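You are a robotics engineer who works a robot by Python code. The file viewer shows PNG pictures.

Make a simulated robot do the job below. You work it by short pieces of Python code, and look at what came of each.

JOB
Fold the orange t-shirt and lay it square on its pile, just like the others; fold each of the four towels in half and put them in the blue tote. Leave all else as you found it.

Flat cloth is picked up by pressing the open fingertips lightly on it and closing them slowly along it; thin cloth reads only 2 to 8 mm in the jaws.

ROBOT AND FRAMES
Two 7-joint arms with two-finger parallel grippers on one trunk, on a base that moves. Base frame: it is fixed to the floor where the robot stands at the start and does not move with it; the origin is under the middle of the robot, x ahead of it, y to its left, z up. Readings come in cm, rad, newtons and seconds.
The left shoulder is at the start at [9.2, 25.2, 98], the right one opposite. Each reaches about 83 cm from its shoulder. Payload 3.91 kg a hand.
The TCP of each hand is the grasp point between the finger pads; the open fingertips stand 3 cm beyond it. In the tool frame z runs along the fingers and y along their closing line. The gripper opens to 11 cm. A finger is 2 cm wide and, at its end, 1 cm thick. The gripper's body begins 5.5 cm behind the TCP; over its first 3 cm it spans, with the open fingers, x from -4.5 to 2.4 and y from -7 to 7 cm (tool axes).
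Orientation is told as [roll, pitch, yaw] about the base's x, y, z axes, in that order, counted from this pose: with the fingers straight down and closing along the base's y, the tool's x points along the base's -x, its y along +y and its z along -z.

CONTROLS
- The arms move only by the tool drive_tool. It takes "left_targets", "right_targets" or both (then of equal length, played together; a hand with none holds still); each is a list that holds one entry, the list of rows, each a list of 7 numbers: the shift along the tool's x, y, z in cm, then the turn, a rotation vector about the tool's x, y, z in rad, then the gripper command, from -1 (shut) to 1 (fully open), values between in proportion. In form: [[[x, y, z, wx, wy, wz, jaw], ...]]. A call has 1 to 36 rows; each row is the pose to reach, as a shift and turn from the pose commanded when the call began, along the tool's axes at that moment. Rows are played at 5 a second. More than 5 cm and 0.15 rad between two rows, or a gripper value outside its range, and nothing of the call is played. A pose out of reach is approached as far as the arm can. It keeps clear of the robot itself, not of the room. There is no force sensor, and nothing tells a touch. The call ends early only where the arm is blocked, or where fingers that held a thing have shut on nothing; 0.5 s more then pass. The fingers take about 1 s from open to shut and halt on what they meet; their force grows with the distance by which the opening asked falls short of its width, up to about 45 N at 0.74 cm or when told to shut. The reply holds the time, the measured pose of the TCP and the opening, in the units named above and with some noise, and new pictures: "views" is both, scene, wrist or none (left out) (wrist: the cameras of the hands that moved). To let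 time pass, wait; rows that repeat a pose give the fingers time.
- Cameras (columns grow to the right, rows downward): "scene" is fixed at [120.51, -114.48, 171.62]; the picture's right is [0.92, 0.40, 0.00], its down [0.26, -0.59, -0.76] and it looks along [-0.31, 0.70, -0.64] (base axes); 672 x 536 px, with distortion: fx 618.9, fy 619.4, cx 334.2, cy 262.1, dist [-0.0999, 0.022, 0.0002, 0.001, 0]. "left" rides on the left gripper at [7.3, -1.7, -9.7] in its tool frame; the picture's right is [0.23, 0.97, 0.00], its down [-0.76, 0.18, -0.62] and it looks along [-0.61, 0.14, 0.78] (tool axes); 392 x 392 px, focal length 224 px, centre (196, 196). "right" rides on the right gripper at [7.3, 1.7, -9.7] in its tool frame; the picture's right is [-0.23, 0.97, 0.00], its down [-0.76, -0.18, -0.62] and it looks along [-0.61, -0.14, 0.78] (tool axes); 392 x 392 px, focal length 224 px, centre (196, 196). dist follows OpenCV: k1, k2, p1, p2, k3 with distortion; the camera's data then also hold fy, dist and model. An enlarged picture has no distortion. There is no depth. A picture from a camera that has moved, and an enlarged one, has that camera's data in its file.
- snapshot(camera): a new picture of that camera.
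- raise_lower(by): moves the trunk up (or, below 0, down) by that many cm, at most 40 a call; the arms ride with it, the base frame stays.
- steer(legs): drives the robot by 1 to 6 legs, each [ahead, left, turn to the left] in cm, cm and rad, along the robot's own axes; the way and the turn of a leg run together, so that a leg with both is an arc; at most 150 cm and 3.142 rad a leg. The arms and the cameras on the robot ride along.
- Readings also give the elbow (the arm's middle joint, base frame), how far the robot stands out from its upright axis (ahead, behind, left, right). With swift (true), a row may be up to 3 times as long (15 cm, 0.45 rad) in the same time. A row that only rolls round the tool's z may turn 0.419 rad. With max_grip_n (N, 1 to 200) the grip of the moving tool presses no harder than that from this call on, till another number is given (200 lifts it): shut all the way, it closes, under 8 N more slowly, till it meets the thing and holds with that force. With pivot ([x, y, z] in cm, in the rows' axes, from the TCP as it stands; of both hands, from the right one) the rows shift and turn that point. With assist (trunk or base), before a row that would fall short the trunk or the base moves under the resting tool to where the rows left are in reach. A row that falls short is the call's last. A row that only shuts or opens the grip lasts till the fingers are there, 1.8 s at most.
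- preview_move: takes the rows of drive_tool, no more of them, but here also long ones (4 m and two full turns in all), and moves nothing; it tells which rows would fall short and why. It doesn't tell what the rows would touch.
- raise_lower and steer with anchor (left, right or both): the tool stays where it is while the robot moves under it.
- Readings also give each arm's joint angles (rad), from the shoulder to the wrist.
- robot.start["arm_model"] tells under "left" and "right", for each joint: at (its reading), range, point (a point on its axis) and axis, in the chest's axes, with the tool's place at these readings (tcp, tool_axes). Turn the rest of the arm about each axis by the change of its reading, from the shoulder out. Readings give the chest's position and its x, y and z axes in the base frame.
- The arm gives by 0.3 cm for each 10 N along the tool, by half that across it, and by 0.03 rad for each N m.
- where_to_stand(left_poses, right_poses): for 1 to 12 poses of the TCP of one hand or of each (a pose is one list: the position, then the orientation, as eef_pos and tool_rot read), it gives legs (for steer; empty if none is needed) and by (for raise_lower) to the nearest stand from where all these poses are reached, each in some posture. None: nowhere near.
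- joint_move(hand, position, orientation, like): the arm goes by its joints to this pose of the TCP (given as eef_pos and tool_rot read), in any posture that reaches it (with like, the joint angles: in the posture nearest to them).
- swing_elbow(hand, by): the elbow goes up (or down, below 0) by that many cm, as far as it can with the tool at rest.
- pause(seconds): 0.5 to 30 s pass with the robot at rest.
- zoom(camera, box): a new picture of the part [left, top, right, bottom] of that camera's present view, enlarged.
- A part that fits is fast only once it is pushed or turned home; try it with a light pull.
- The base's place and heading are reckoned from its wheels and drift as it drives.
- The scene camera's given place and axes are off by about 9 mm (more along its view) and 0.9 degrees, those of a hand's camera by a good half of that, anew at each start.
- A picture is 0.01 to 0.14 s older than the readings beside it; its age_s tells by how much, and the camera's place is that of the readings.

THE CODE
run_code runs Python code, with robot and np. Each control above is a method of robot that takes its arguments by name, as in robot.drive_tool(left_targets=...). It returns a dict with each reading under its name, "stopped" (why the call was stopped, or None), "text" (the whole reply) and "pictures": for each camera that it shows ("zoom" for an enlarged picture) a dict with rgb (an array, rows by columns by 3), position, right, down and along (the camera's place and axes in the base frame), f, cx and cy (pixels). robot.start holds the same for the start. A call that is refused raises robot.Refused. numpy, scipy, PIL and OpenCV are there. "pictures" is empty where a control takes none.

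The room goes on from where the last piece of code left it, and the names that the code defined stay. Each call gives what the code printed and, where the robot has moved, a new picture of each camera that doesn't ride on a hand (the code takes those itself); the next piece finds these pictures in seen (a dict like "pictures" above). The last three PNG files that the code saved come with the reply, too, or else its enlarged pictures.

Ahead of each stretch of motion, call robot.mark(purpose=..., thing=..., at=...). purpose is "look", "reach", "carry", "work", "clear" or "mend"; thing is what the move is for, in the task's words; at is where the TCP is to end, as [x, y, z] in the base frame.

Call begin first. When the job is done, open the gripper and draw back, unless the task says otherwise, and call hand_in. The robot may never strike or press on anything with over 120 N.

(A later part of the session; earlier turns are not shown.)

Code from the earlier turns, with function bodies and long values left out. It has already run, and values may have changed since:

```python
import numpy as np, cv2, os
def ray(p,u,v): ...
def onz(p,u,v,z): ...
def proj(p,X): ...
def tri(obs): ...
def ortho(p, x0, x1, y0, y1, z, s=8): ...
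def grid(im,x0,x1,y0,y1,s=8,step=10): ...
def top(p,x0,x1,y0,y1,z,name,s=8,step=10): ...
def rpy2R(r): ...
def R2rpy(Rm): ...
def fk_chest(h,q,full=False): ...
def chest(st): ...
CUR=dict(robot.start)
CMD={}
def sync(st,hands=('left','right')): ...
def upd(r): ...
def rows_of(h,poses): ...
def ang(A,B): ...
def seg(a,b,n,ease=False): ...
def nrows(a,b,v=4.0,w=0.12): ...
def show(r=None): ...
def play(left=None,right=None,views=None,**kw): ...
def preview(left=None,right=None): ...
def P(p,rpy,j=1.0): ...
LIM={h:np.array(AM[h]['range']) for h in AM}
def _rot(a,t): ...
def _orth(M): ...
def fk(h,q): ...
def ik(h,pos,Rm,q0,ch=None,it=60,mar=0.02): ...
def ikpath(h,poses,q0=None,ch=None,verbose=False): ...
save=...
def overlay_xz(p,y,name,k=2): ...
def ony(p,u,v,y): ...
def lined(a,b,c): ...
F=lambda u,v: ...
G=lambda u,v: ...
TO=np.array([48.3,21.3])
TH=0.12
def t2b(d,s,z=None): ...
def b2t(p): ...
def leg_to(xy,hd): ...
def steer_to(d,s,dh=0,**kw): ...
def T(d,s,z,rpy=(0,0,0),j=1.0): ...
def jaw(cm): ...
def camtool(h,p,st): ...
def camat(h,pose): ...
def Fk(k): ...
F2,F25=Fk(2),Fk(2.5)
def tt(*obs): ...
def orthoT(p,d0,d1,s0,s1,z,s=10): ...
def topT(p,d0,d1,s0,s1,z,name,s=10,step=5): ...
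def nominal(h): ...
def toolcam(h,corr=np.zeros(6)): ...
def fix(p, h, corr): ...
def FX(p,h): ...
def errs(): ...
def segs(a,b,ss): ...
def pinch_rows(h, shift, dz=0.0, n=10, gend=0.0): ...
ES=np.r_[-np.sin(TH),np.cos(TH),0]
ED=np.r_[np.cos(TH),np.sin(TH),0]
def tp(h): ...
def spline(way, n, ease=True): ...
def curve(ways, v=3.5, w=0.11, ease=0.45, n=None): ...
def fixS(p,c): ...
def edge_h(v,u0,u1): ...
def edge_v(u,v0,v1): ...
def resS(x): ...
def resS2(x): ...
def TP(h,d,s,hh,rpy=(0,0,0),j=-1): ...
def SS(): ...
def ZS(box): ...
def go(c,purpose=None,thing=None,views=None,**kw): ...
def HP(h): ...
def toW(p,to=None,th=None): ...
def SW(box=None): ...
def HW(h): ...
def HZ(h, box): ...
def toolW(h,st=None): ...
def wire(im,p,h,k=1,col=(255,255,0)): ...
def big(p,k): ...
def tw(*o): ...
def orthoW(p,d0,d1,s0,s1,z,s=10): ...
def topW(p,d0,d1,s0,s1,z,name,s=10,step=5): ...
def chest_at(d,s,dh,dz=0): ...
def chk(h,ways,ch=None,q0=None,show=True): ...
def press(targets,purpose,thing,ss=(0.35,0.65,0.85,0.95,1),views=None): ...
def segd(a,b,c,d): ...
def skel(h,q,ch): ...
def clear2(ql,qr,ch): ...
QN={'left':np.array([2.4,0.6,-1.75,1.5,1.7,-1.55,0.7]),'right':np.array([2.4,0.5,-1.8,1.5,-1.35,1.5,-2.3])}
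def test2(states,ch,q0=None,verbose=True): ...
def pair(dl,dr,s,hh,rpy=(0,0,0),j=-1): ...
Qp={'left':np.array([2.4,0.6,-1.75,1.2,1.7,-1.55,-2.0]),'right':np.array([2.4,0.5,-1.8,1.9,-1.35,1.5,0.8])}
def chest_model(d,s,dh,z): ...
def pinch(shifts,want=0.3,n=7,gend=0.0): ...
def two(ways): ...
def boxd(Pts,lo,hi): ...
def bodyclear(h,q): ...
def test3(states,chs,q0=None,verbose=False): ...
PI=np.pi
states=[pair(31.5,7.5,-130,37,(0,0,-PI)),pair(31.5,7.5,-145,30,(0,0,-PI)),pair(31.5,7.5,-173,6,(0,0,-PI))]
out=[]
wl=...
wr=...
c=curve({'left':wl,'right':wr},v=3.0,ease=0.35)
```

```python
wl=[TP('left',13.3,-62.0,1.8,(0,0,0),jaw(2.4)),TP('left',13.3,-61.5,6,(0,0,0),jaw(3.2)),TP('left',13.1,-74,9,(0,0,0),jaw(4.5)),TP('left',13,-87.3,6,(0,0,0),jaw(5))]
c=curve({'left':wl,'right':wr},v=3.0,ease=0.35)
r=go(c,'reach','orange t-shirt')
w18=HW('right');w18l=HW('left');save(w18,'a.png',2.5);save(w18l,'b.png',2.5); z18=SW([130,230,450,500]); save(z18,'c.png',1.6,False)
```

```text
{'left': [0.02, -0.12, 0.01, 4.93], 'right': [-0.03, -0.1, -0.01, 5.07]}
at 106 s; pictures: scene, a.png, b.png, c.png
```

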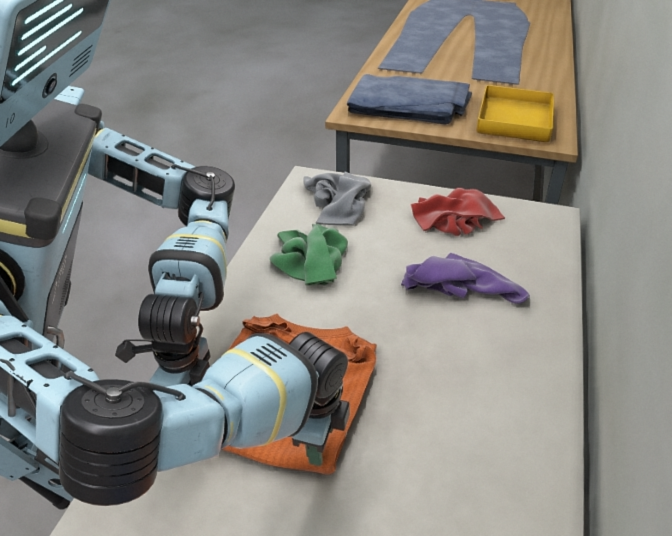

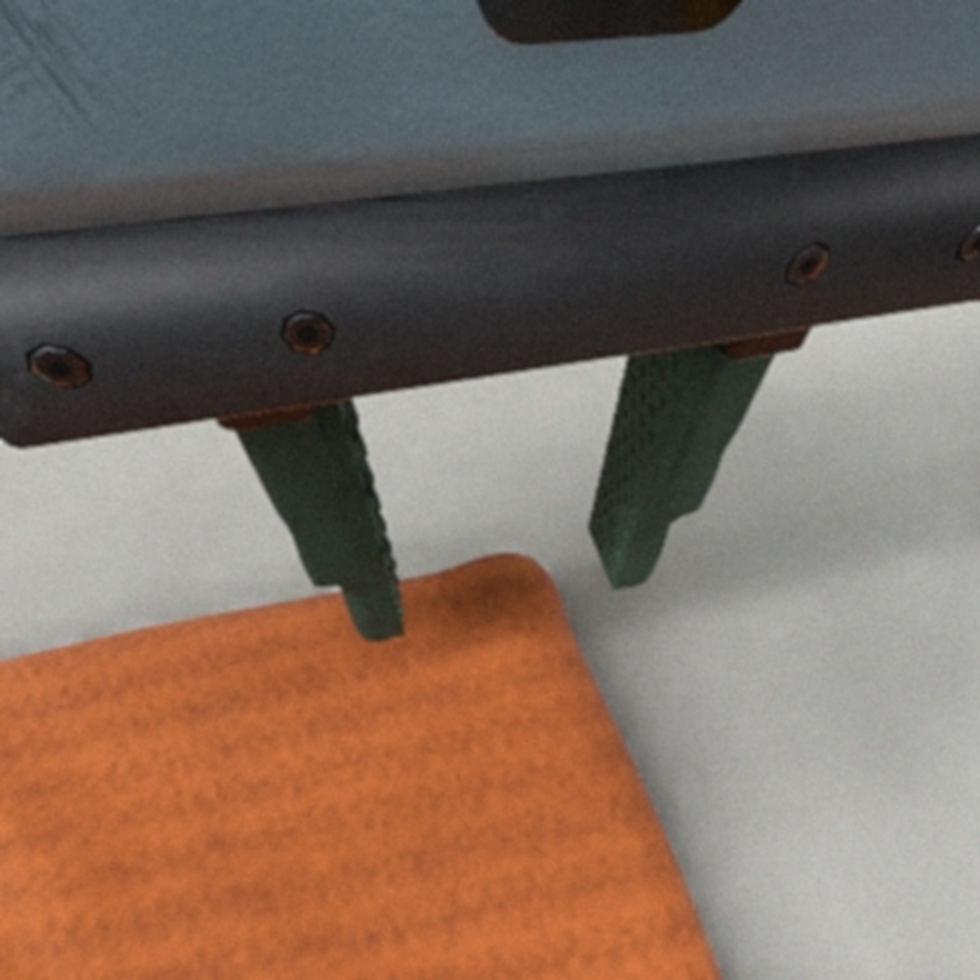

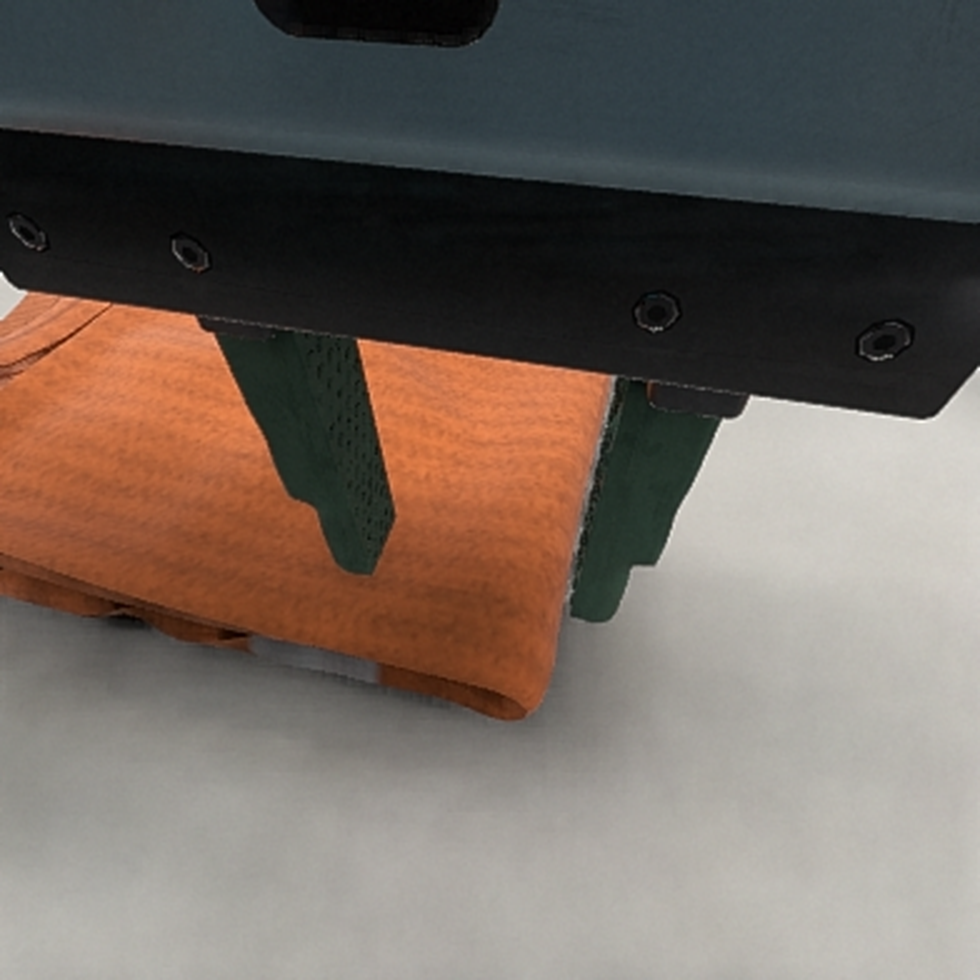

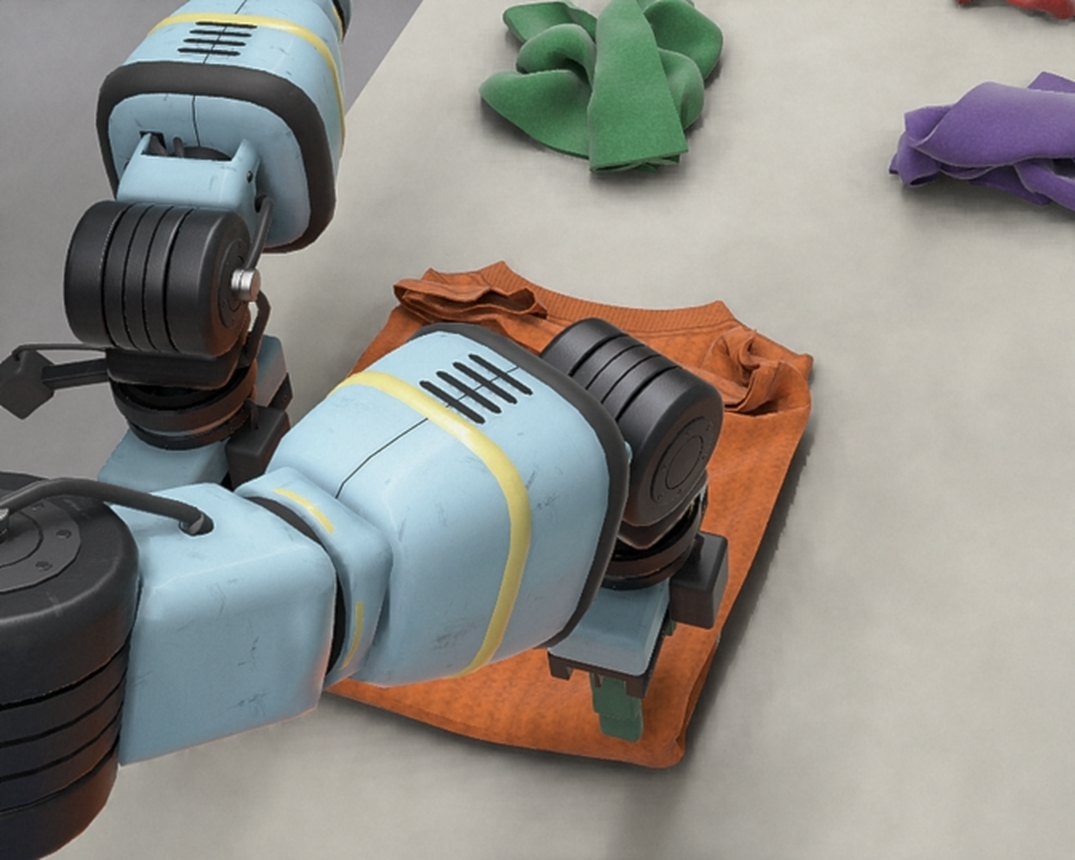

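```python
print('L',[onz(w18l,*F25(u,v),81.5) for u,v in((530,715),(553,680),(565,585),(590,480),(612,380))])
print('R',[onz(w18,*F25(u,v),81.7) for u,v in((520,555),(555,590),(600,690),(660,820),(722,979),(400,585))])
```

```text
L [array([ 10.79, -89.37,  81.5 ]), array([ 11.95, -89.87,  81.5 ]), array([ 15.25, -89.77,  81.5 ]), array([ 20.03, -90.09,  81.5 ]), array([ 26.11, -90.41,  81.5 ])]
R [array([ 39.52, -88.61,  81.7 ]), array([ 37.87, -89.38,  81.7 ]), array([ 34.36, -89.68,  81.7 ]), array([ 30.81, -90.02,  81.7 ]), array([ 27.6 , -90.09,  81.7 ]), array([ 39.54, -84.29,  81.7 ])]
at 106 s; pictures: none, as the robot has not moved
```

```python
r=press({'left':TP('left',13.0,-88.2,0.55,(0,0,0),jaw(4.6)),'right':TP('right',36.7,-88.1,0.45,(0.08,0,0),jaw(4.6))},'reach','orange t-shirt')
save(HW('right'),'a.png',2);save(HW('left'),'b.png',2)
```

```text
NOT MOVED: left hand would fall short: row 3, 4, 5 (row 3: the arm would meet the robot's body; short by 1.1 cm and 0.0 rad; no clear posture reaches the last pose from here; it does with the base -7.1 cm ahead and -7.1 to the left; it does with the tool turned by [-0.262, -0.035, 0.0] rad about the base axes; with assist the robot looks for a place from which the rows are in reach)
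Traceback (most recent call last):
  File "code62", line 2, in <module>
    r=press({'left':TP('left',13.0,-88.2,0.55,(0,0,0),jaw(4.6)),'right':TP('right',36.7,-88.1,0.45,(0.08,0,0),jaw(4.6))},'reach','orange t-shirt')
  File "code39", line 4, in press
    return go(c,purpose,thing,views=views)
  File "code27", line 7, in go
    print('NOT MOVED:',r['text']); raise RuntimeError('short')
                                   ^^^^^^^^^^^^^^^^^^^^^^^^^^^
RuntimeError: short
at 106 s; pictures: scene
```

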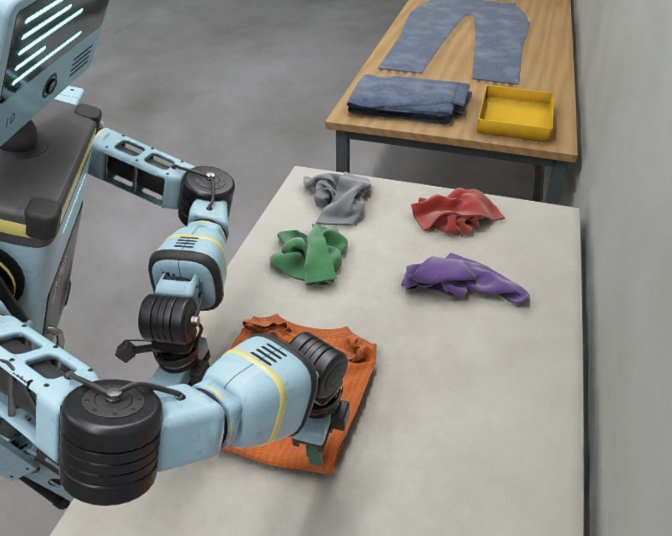

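```python
robot.mark(purpose='reach',thing='orange t-shirt',at=list(map(float,t2b(13,-88.2,83.7))))
r=steer_to(-22,-91.5,0.36,anchor='both'); print(tp('left'),tp('right'))
w18=HW('right');w18l=HW('left');save(w18,'a.png',2.5);save(w18l,'b.png',2.5)
```

```text
base in table frame [-22.06 -91.69] 0.367
[ 13.13 -87.39  89.11] [ 36.52 -87.9   89.27]
at 108 s; pictures: scene, a.png, b.png
```

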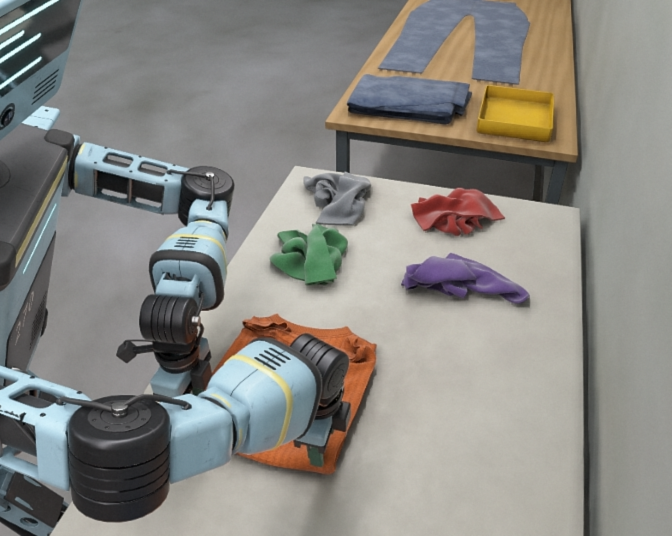

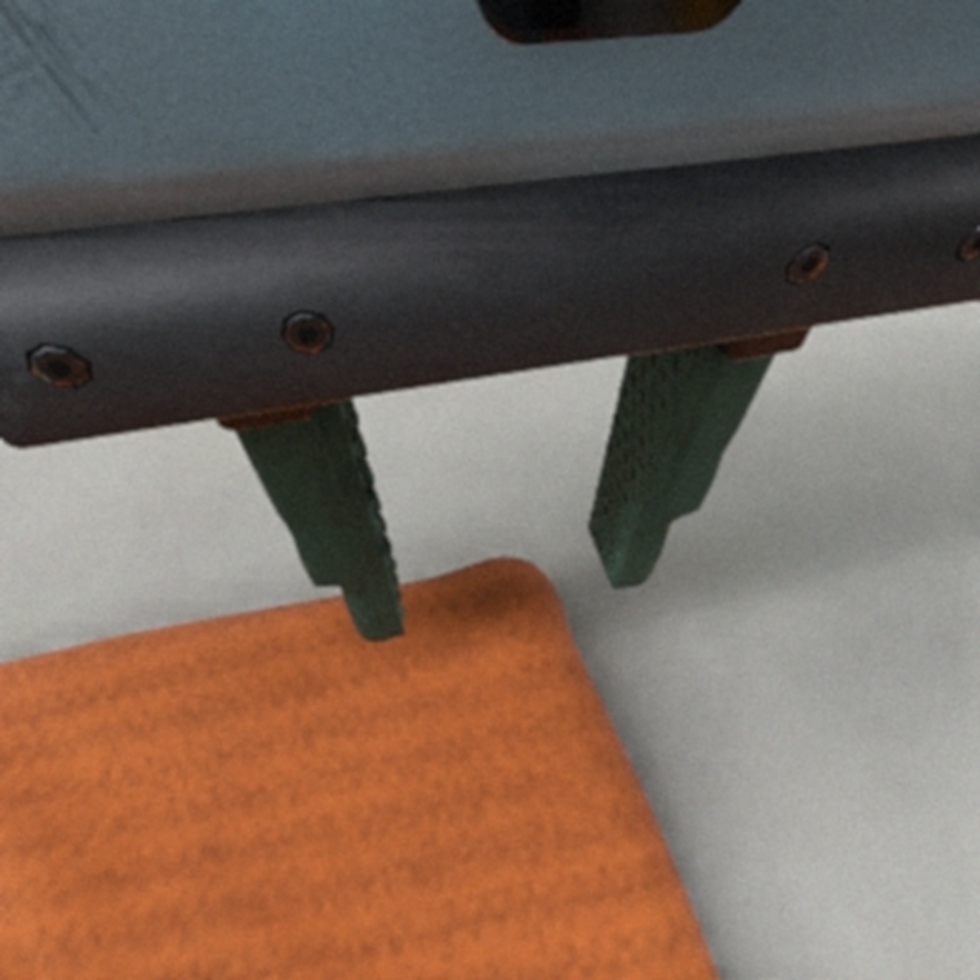

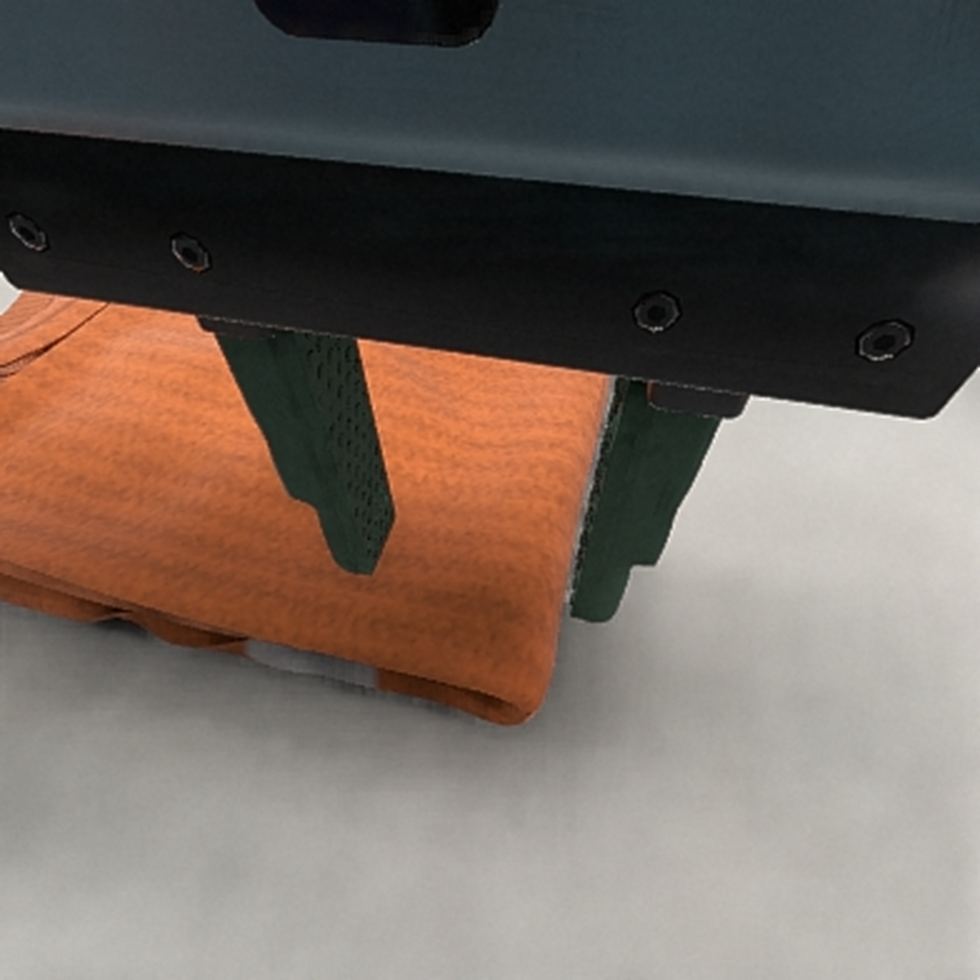

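```python
r=press({'left':TP('left',13.0,-88.2,0.5,(0.06,0,0),jaw(4.6)),'right':TP('right',36.7,-88.1,0.45,(0.08,0,0),jaw(4.6))},'reach','orange t-shirt')
save(HW('right'),'c.png',2)
r=pinch({'left':1.6*ES,'right':1.6*ES},want=0.2,n=8)
save(HW('right'),'a.png',2);save(HW('left'),'b.png',2)
```

```text
{'left': [-0.03, -0.01, 0.13, 4.62], 'right': [0.03, 0.04, 0.24, 4.76]}
{'left': [-0.03, -0.16, 0.21, 0.82], 'right': [-0.02, -0.1, 0.37, 0.82]}
at 112 s; pictures: scene, c.png, a.png, b.png
```

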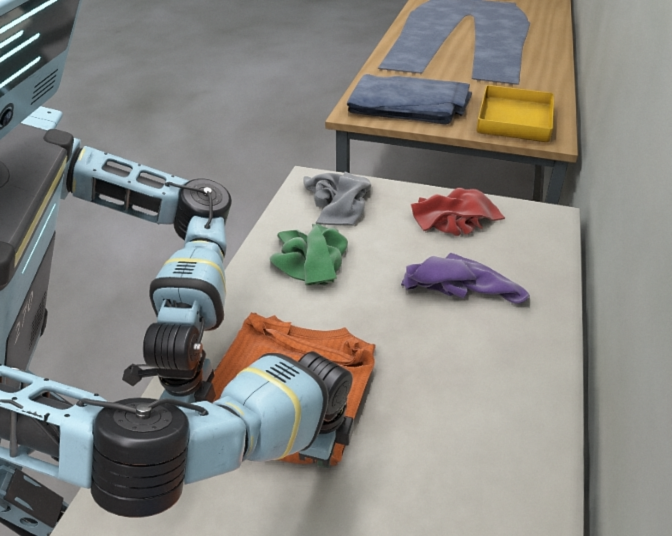

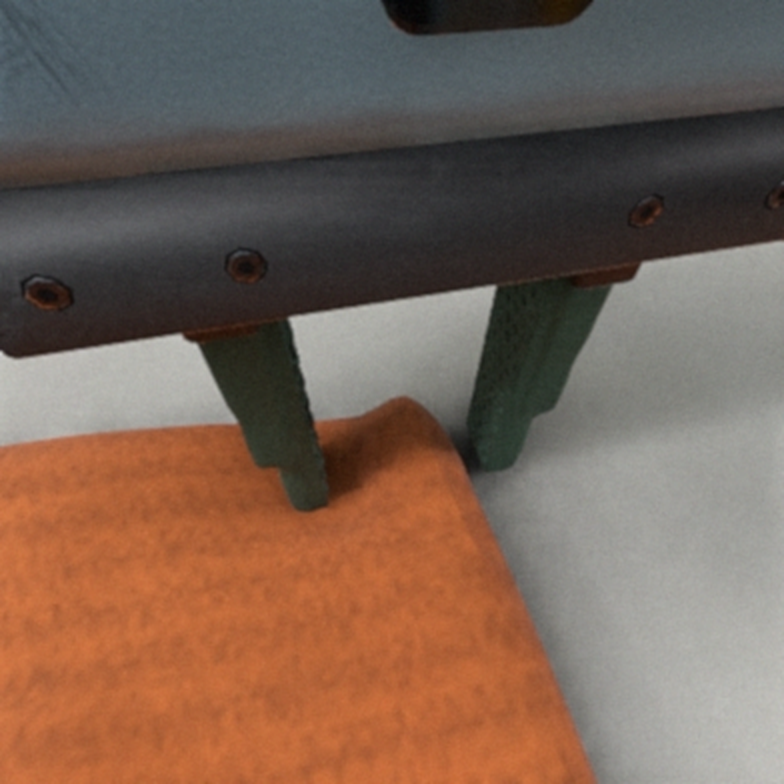

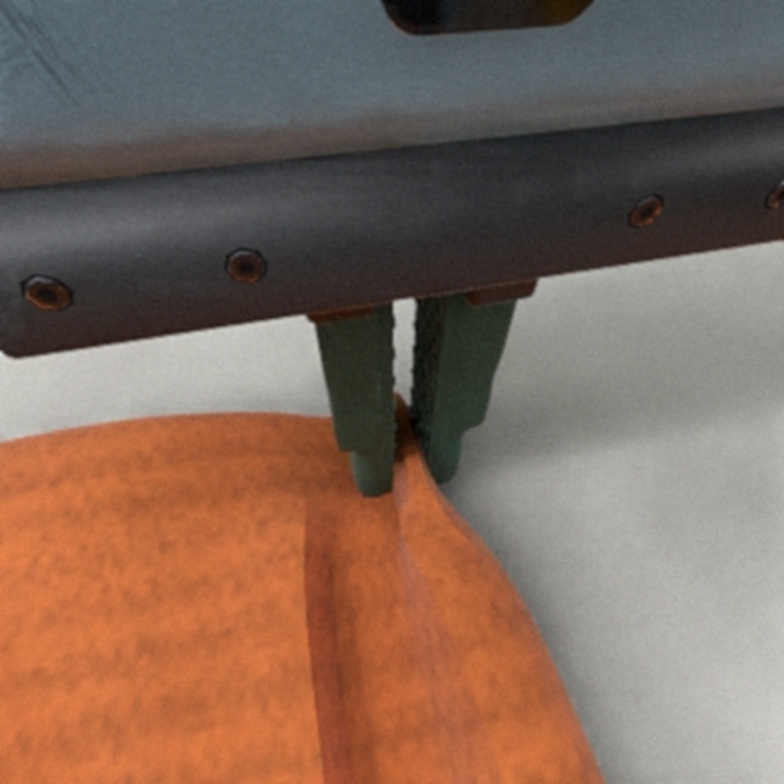

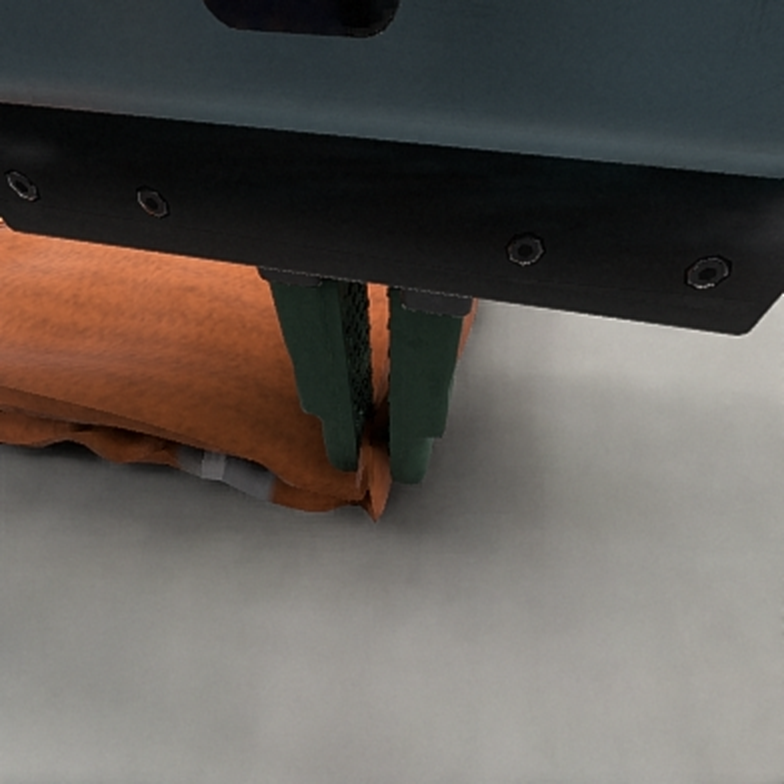

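```python
ways=[pair(13,36.7,-85.5,5),pair(12.9,36.8,-81,16),pair(12.9,36.8,-77,29),pair(12.9,36.8,-76,42)]
qq={h:np.array(CUR[h+'_joint angles']) for h in('left','right')}
print(test3(ways,chest(CUR),qq,True)[:4])
r=go(curve(two(ways),v=2.8,ease=0.6),'carry','orange t-shirt')
w19=HW('right');w19l=HW('left');save(w19,'a.png',2);save(w19l,'b.png',2); z19=SW([100,170,450,500]); save(z19,'c.png',1.6,False)
```

```text
0 err 0.00 clear 8.2 body 14.0 [ 1.68  0.05 -1.62  1.78  1.28 -1.57  1.37] [ 2.04  0.4  -2.03  1.35 -1.4   1.17 -1.88]
1 err 0.00 clear 8.3 body 11.3 [ 1.92  0.18 -1.51  1.91  1.54 -1.63  1.37] [ 2.19  0.31 -1.93  1.26 -1.27  1.36 -1.9 ]
2 err 0.00 clear 7.9 body 8.7 [ 2.25  0.28 -1.46  1.88  1.89 -1.67  1.26] [ 2.33  0.15 -1.84  0.98 -1.15  1.61 -1.99]
3 err 0.00 clear 2.9 body 8.5 [ 2.59  0.28 -1.51  1.63  2.2  -1.74  1.07] [ 2.46 -0.16 -1.93  0.29 -1.01  1.92 -2.31]
(np.float64(0.001142242973764885), np.float64(2.9171096111029495), np.float64(8.544487911022614), np.float64(-0.15786706497666947))
{'left': [-0.03, -0.1, 0.05, 0.75], 'right': [-0.05, 0.04, -0.01, 0.78]}
at 116 s; pictures: scene, a.png, b.png, c.png
```

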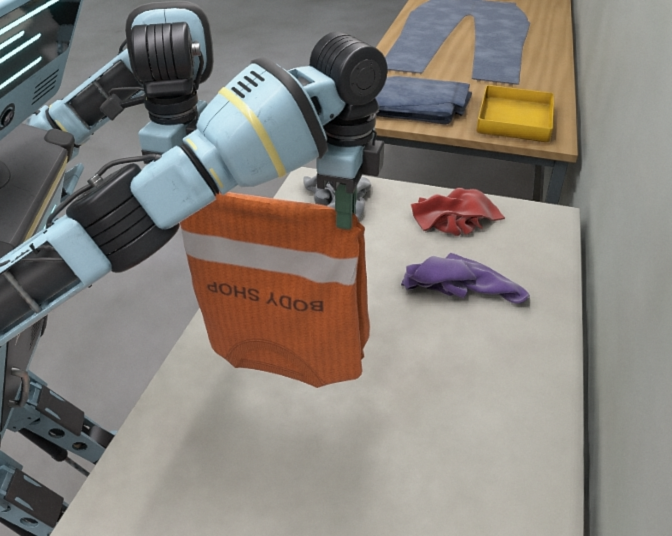

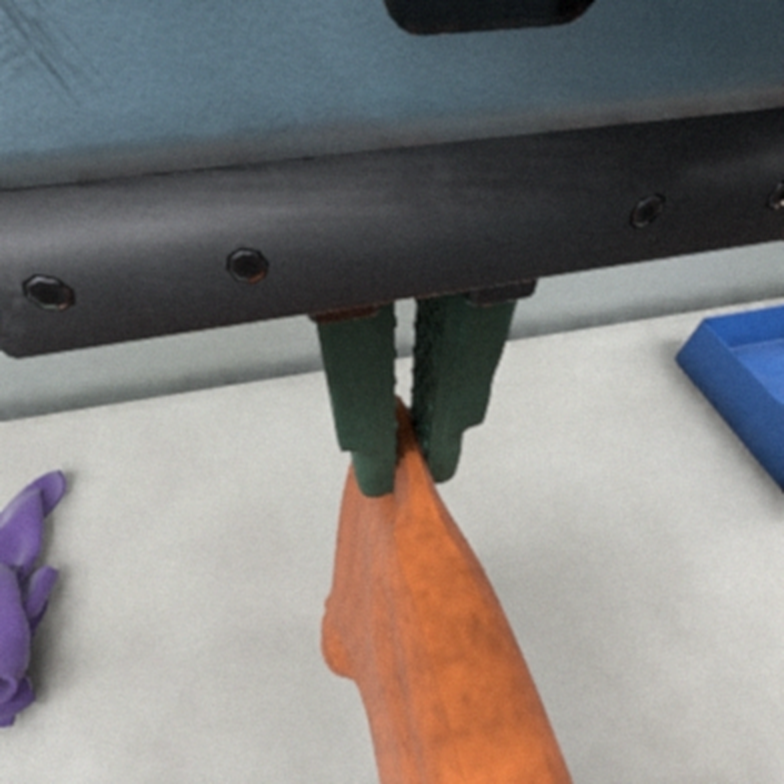

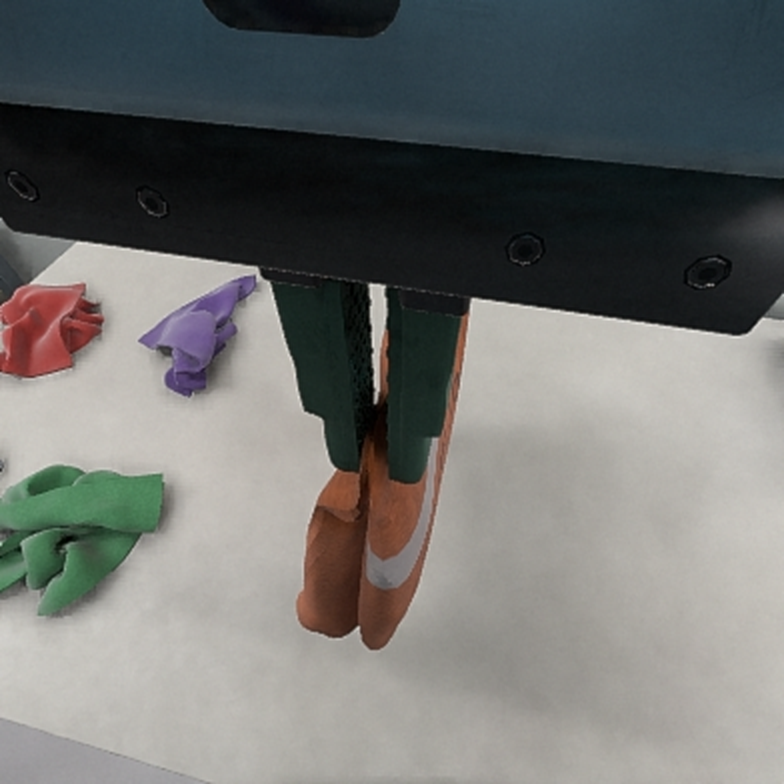

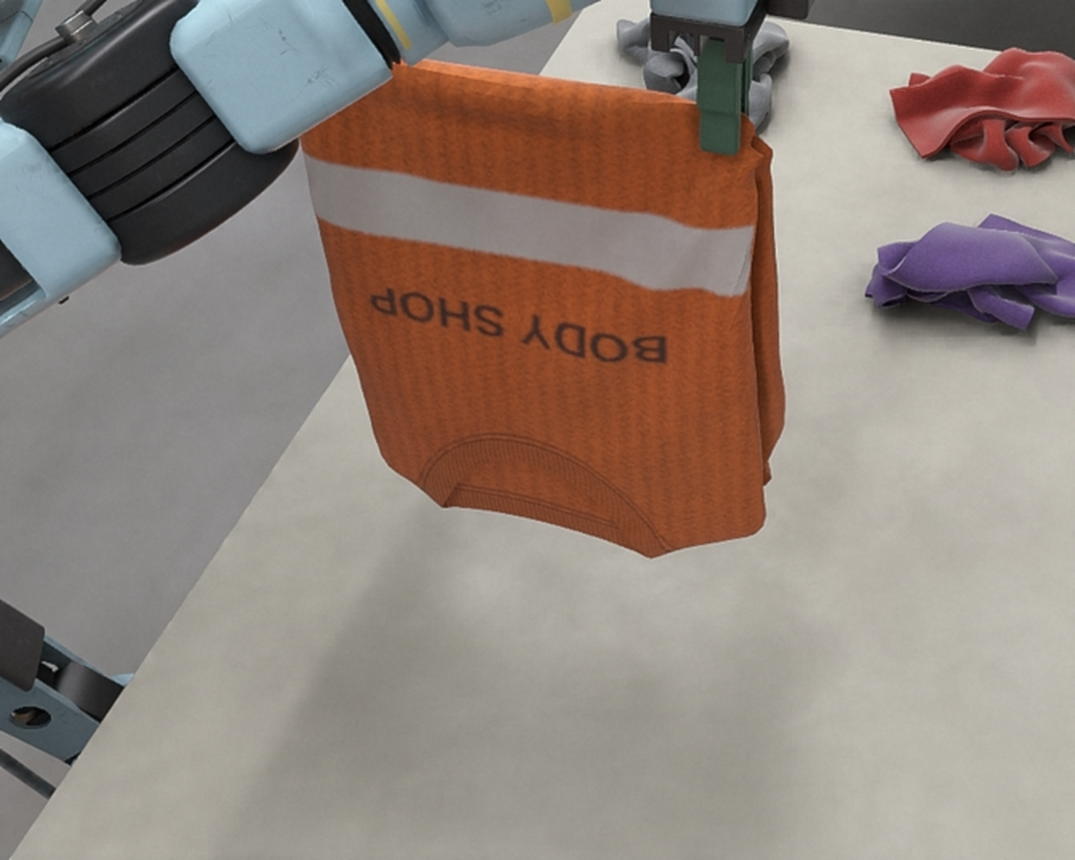

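```python
def ons(p,u,v,s):
    o,d=ray(p,u,v); return o+d*(s-o[1])/d[1]
print('tips',tw((z19,443/1.6,507/1.6),(w19l,*F2(398,625))) , [ons(z19,u/1.6,v/1.6,-78) for u,v in((443,507),(652,557),(382,458),(764,530),(745,295))])
def rp(d,s,hh,psi,sp=23.9,tilt=0.0,j=-1):
    e=np.array([np.cos(psi),np.sin(psi)])*sp/2
    return (TP('left',d-e[0],s-e[1],hh,(tilt,0,psi),j),TP('right',d+e[0],s+e[1],hh,(tilt,0,psi),j))
ways=[rp(24,-74,42,-0.4),rp(21.5,-70.5,42,-0.8),rp(17,-66.5,42,-1.2),rp(12,-63,42,-1.6),rp(7.3,-60.3,42,-1.975)]
qq={h:np.array(CUR[h+'_joint angles']) for h in('left','right')}
print(test3([(CMD['left'],CMD['right'])]+ways,chest(CUR),qq,True)[:4])
c=curve(two(ways),v=3.0,w=0.1,ease=0.6); print(len(c['left']))
r=preview(**c)
```

```text
tips (array([ 15.03, -76.15,  85.87]), array([0.66, 0.66])) [array([ 16.87, -78.  ,  88.91]), array([ 32.1 , -78.  ,  88.72]), array([ 12.79, -78.  ,  92.64]), array([ 39.78, -78.  ,  94.  ]), array([ 38.3 , -78.  , 113.64])]
0 err 0.00 clear 3.2 body 8.1 [ 2.62  0.28 -1.55  1.63  2.22 -1.72  1.05] [ 2.49 -0.16 -2.03  0.32 -0.9   1.9  -2.31]
1 err 0.00 clear 7.8 body 8.9 [ 2.62  0.43 -1.59  1.67  2.2  -1.75  0.53] [ 2.62  0.05 -2.08  0.79 -0.8   1.75 -1.74]
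2 err 0.00 clear 7.9 body 10.2 [ 2.64  0.57 -1.67  1.66  2.17 -1.78 -0.04] [ 2.7   0.16 -2.01  1.11 -0.8   1.67 -1.15]
3 err 0.00 clear 7.9 body 8.9 [ 2.66  0.69 -1.74  1.63  2.13 -1.82 -0.6 ] [ 2.72  0.2  -1.83  1.37 -0.83  1.65 -0.47]
4 err 0.00 clear 7.9 body 6.0 [ 2.68  0.75 -1.79  1.59  2.1  -1.84 -1.11] [ 2.7   0.12 -1.62  1.51 -0.85  1.65  0.23]
5 err 0.00 clear 8.0 body 2.3 [ 2.69  0.78 -1.81  1.58  2.09 -1.85 -1.53] [ 2.68 -0.05 -1.46  1.51 -0.86  1.66  0.84]
(np.float64(0.0014971953308742173), np.float64(3.205046629850294), np.float64(2.347638513856772), np.float64(-0.12972402520209386))
20
every row is in reach
at 117 s; pictures: scene
```

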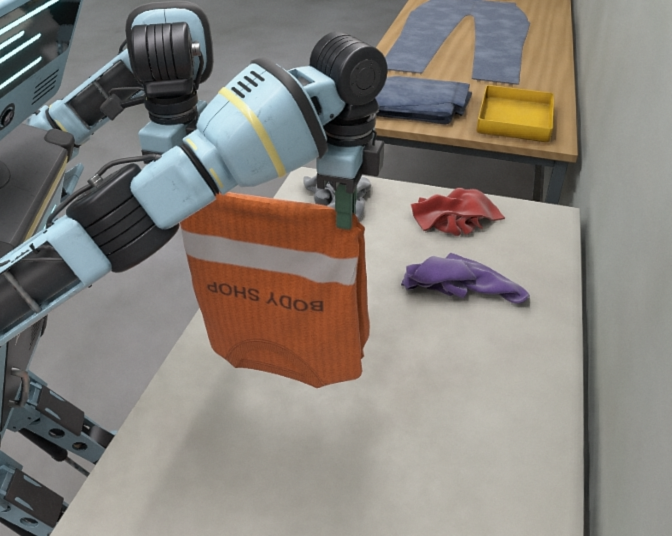

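```python
r=go(c,'carry','orange t-shirt')
robot.mark(purpose='carry',thing='orange t-shirt',at=list(map(float,t2b(7.5,-122,125.4))))
r=steer_to(-20.3,-107,-0.8); print(tp('left'),tp('right'),errs(),R2rpy(CMD['left'][1])[2]-TH)
w20=HW('right');w20l=HW('left');save(w20,'a.png',2.5);save(w20l,'b.png',2.5)
```

```text
{'left': [-0.06, -0.09, 0.04, 0.71], 'right': [-0.03, -0.04, -0.07, 0.78]}
base in table frame [ -20.48 -106.97] -0.799
[  31.76 -121.89  125.16] [   7.88 -121.92  125.32] {'left': [0.0, 0.0, 0.0, 0.71], 'right': [0.0, 0.0, 0.0, 0.75]} -3.136
at 124 s; pictures: scene, a.png, b.png
```

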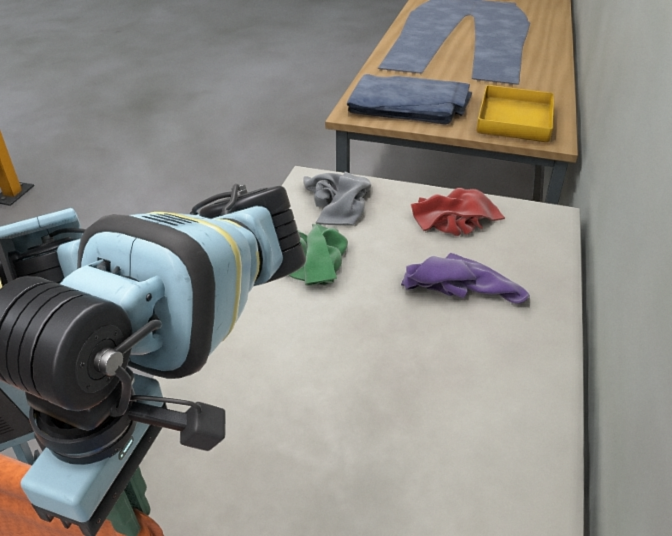

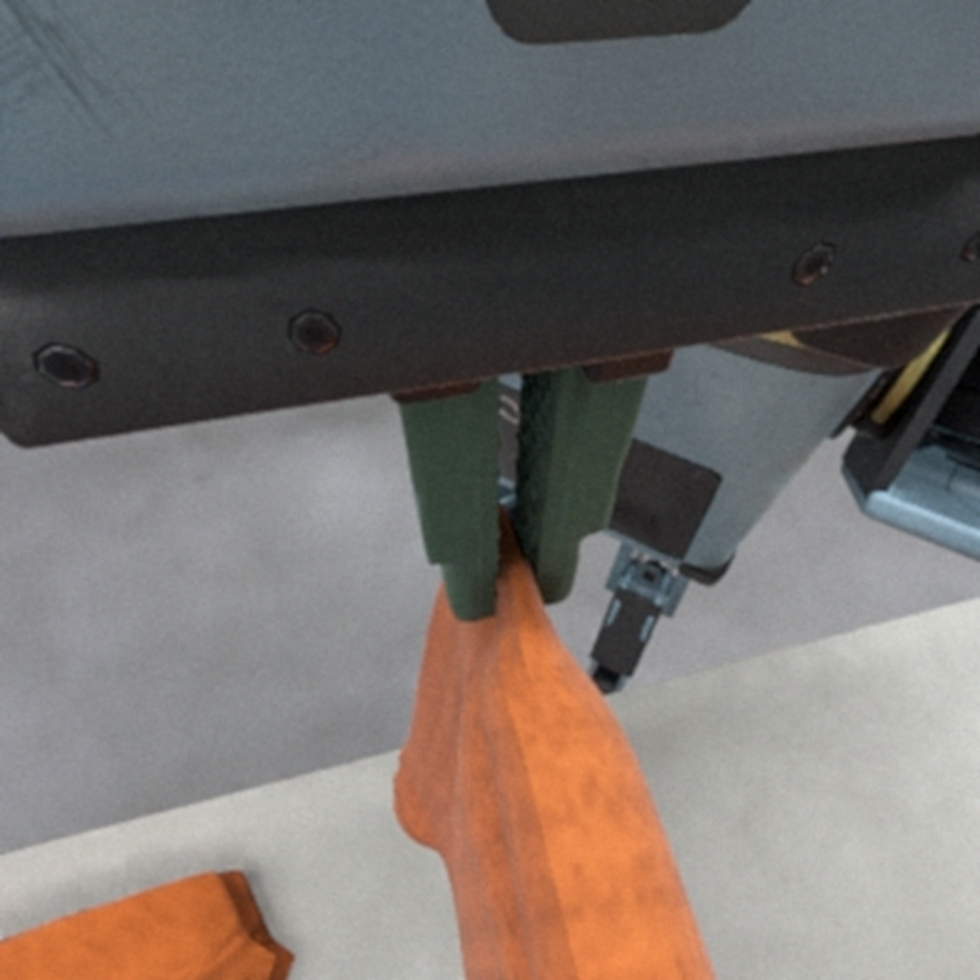

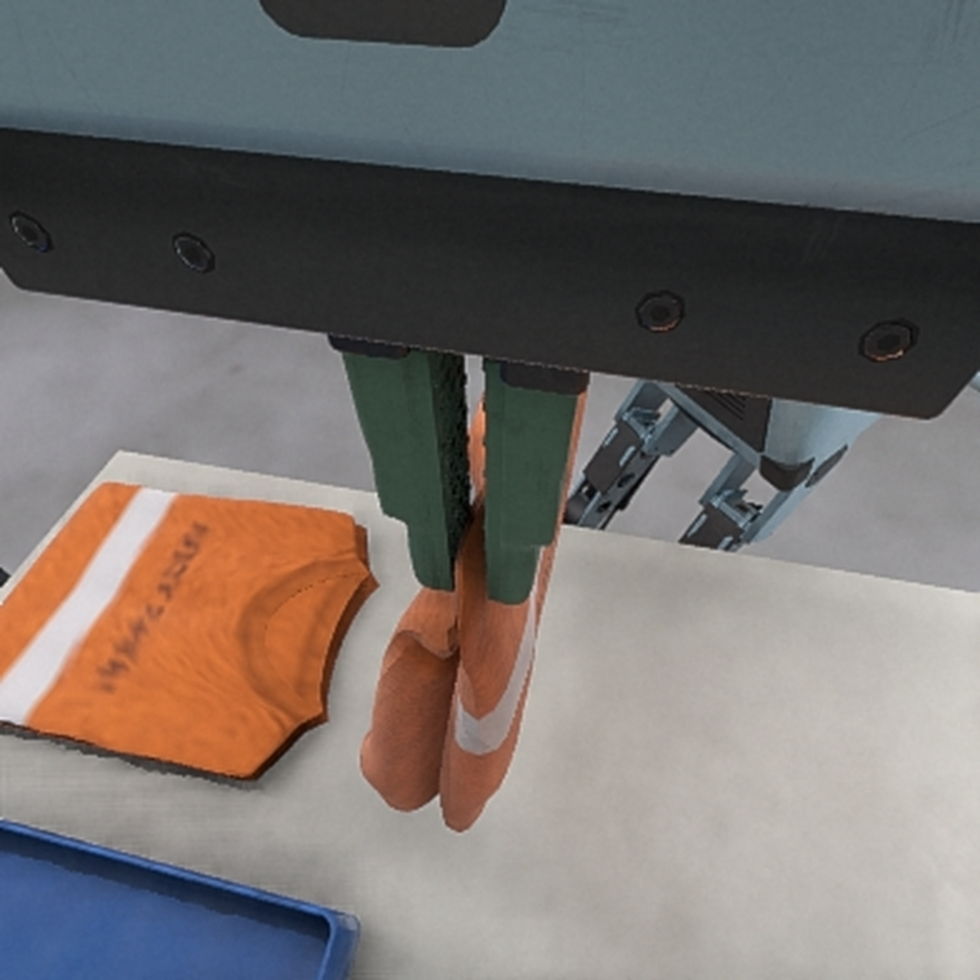

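```python
print('table corner',onz(w20l,*F25(119,451),80),'edge',onz(w20l,*F25(979,591),80),onz(w20l,*F25(600,530),80),'edge R',onz(w20,*F25(0,855),80),onz(w20,*F25(979,598),80))
print('top shirt corners', [onz(w20l,*F25(u,v),z) for u,v,z in((352,516,82.7),(246,778,82.7),(104,484,84),(30,724,84),(370,572,82.5),(322,712,82.5))])
print('R', [onz(w20,*F25(u,v),z) for u,v,z in((220,875,82.7),(242,872,80.8),(295,958,80.4),(0,942,83.3))])
print(tw((w20l,*F25(352,516)),(w20,*F25(220,875))),tw((w20l,*F25(379,586)),(w20,*F25(295,958))))
topW(w20l,-5,55,-185,-115,83.3,'a.png',s=14)
```

```text
table corner [   1.61 -178.21   80.  ] edge [ -1.27 -74.53  80.  ] [  -0.04 -115.46   80.  ] edge R [   0.17 -161.84   80.  ] [ -1.5  -65.68  80.  ]
top shirt corners [array([   6.3 , -143.33,   82.7 ]), array([  33.62, -141.93,   82.7 ]), array([   9.28, -172.39,   84.  ]), array([  34.07, -161.58,   84.  ]), array([  12.59, -138.85,   82.5 ]), array([  27.15, -137.97,   82.5 ])]
R [array([   6.13, -143.13,   82.7 ]), array([   6.01, -142.15,   80.8 ]), array([  12.33, -138.21,   80.4 ]), array([   6.78, -157.93,   83.3 ])]
(array([   6.09, -143.37,   82.36]), array([0.11, 0.11])) (array([  12.27, -138.56,   78.98]), array([0.02, 0.02]))
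at 124 s; pictures: a.png
```

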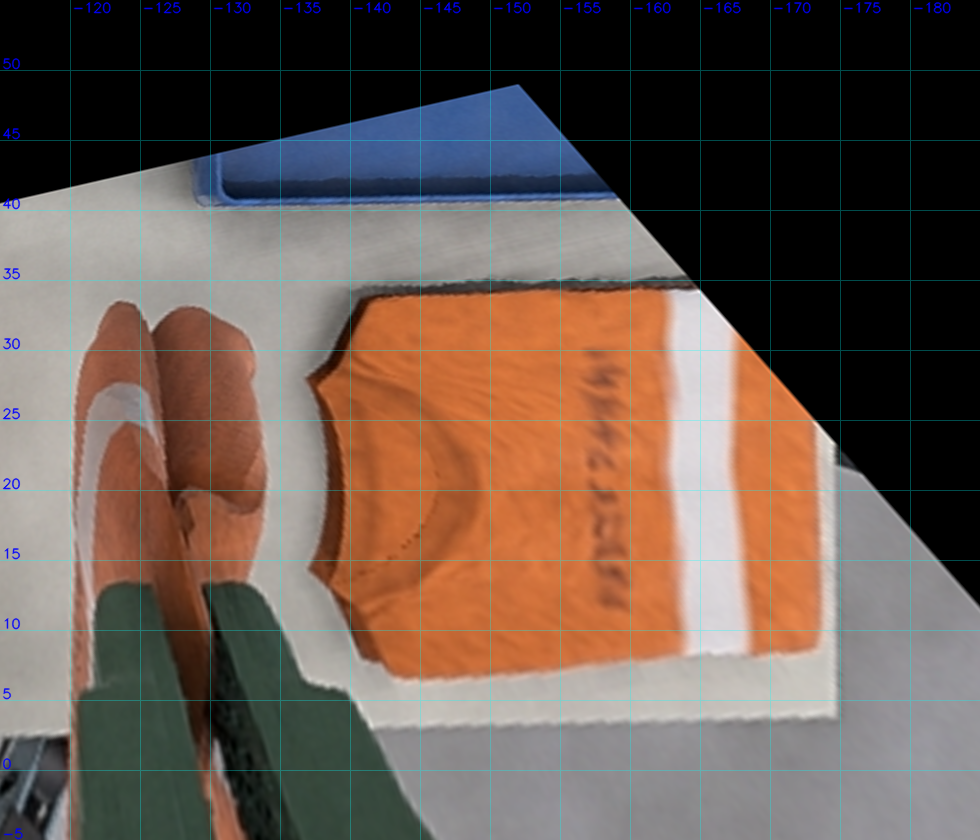

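```python
def reframe(told,true,dth):
    global TO,TH
    B=t2b(*told); TH=TH+dth
    TO=B-true[0]*np.array([np.cos(TH),np.sin(TH)])-true[1]*np.array([-np.sin(TH),np.cos(TH)])
    global ES,ED
    ES=np.r_[-np.sin(TH),np.cos(TH),0]; ED=np.r_[np.cos(TH),np.sin(TH),0]
reframe((6.1,-143.3),(4.95,-144.3),0.02)
def base(): 
    b=CUR['robot x, y, heading']; return np.r_[b2t(b[:2]),b[2]-TH]
print(tp('left'),tp('right'),base())
ways=[rp(19.6,-122.3,35.5,-PI),rp(19.6,-125,32.3,-PI),rp(19.6,-129.5,28,-PI)]
qq={h:np.array(CUR[h+'_joint angles']) for h in('left','right')}
print(test3(ways+[rp(19.6,-129.5-19,5.5,-PI)],chest(CUR),qq,True)[:4])
r=go(curve(two(ways),v=2.2,ease=0.4),'carry','orange t-shirt')
w21=HW('right');w21l=HW('left');save(w21,'a.png',2.5);save(w21l,'b.png',2.5)
```

```text
[  31.03 -123.41  125.16] [   7.16 -122.96  125.32] [ -20.9  -107.44   -0.82]
0 err 0.00 clear 8.4 body 4.4 [ 2.61  0.88 -1.85  1.74  2.01 -1.73 -1.48] [ 2.57 -0.07 -1.5   1.63 -0.97  1.55  0.9 ]
1 err 0.00 clear 8.4 body 5.7 [ 2.56  0.82 -1.89  1.72  1.98 -1.65 -1.47] [ 2.51 -0.01 -1.56  1.71 -1.03  1.51  0.88]
2 err 0.00 clear 8.4 body 9.8 [ 2.46  0.71 -1.91  1.64  1.94 -1.55 -1.46] [ 2.43  0.08 -1.64  1.77 -1.12  1.45  0.83]
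3 err 0.00 clear 8.4 body 12.3 [ 1.9   0.03 -1.95  0.59  1.86 -1.31 -1.78] [ 2.05  0.32 -1.99  1.61 -1.5   1.18  0.44]
(np.float64(0.0009415285452288682), np.float64(8.398180508789075), np.float64(4.360366511086344), np.float64(0.14496859090017294))
{'left': [0.02, 0.12, -0.02, 0.71], 'right': [0.05, 0.09, 0.0, 0.75]}
at 129 s; pictures: scene, a.png, b.png
```

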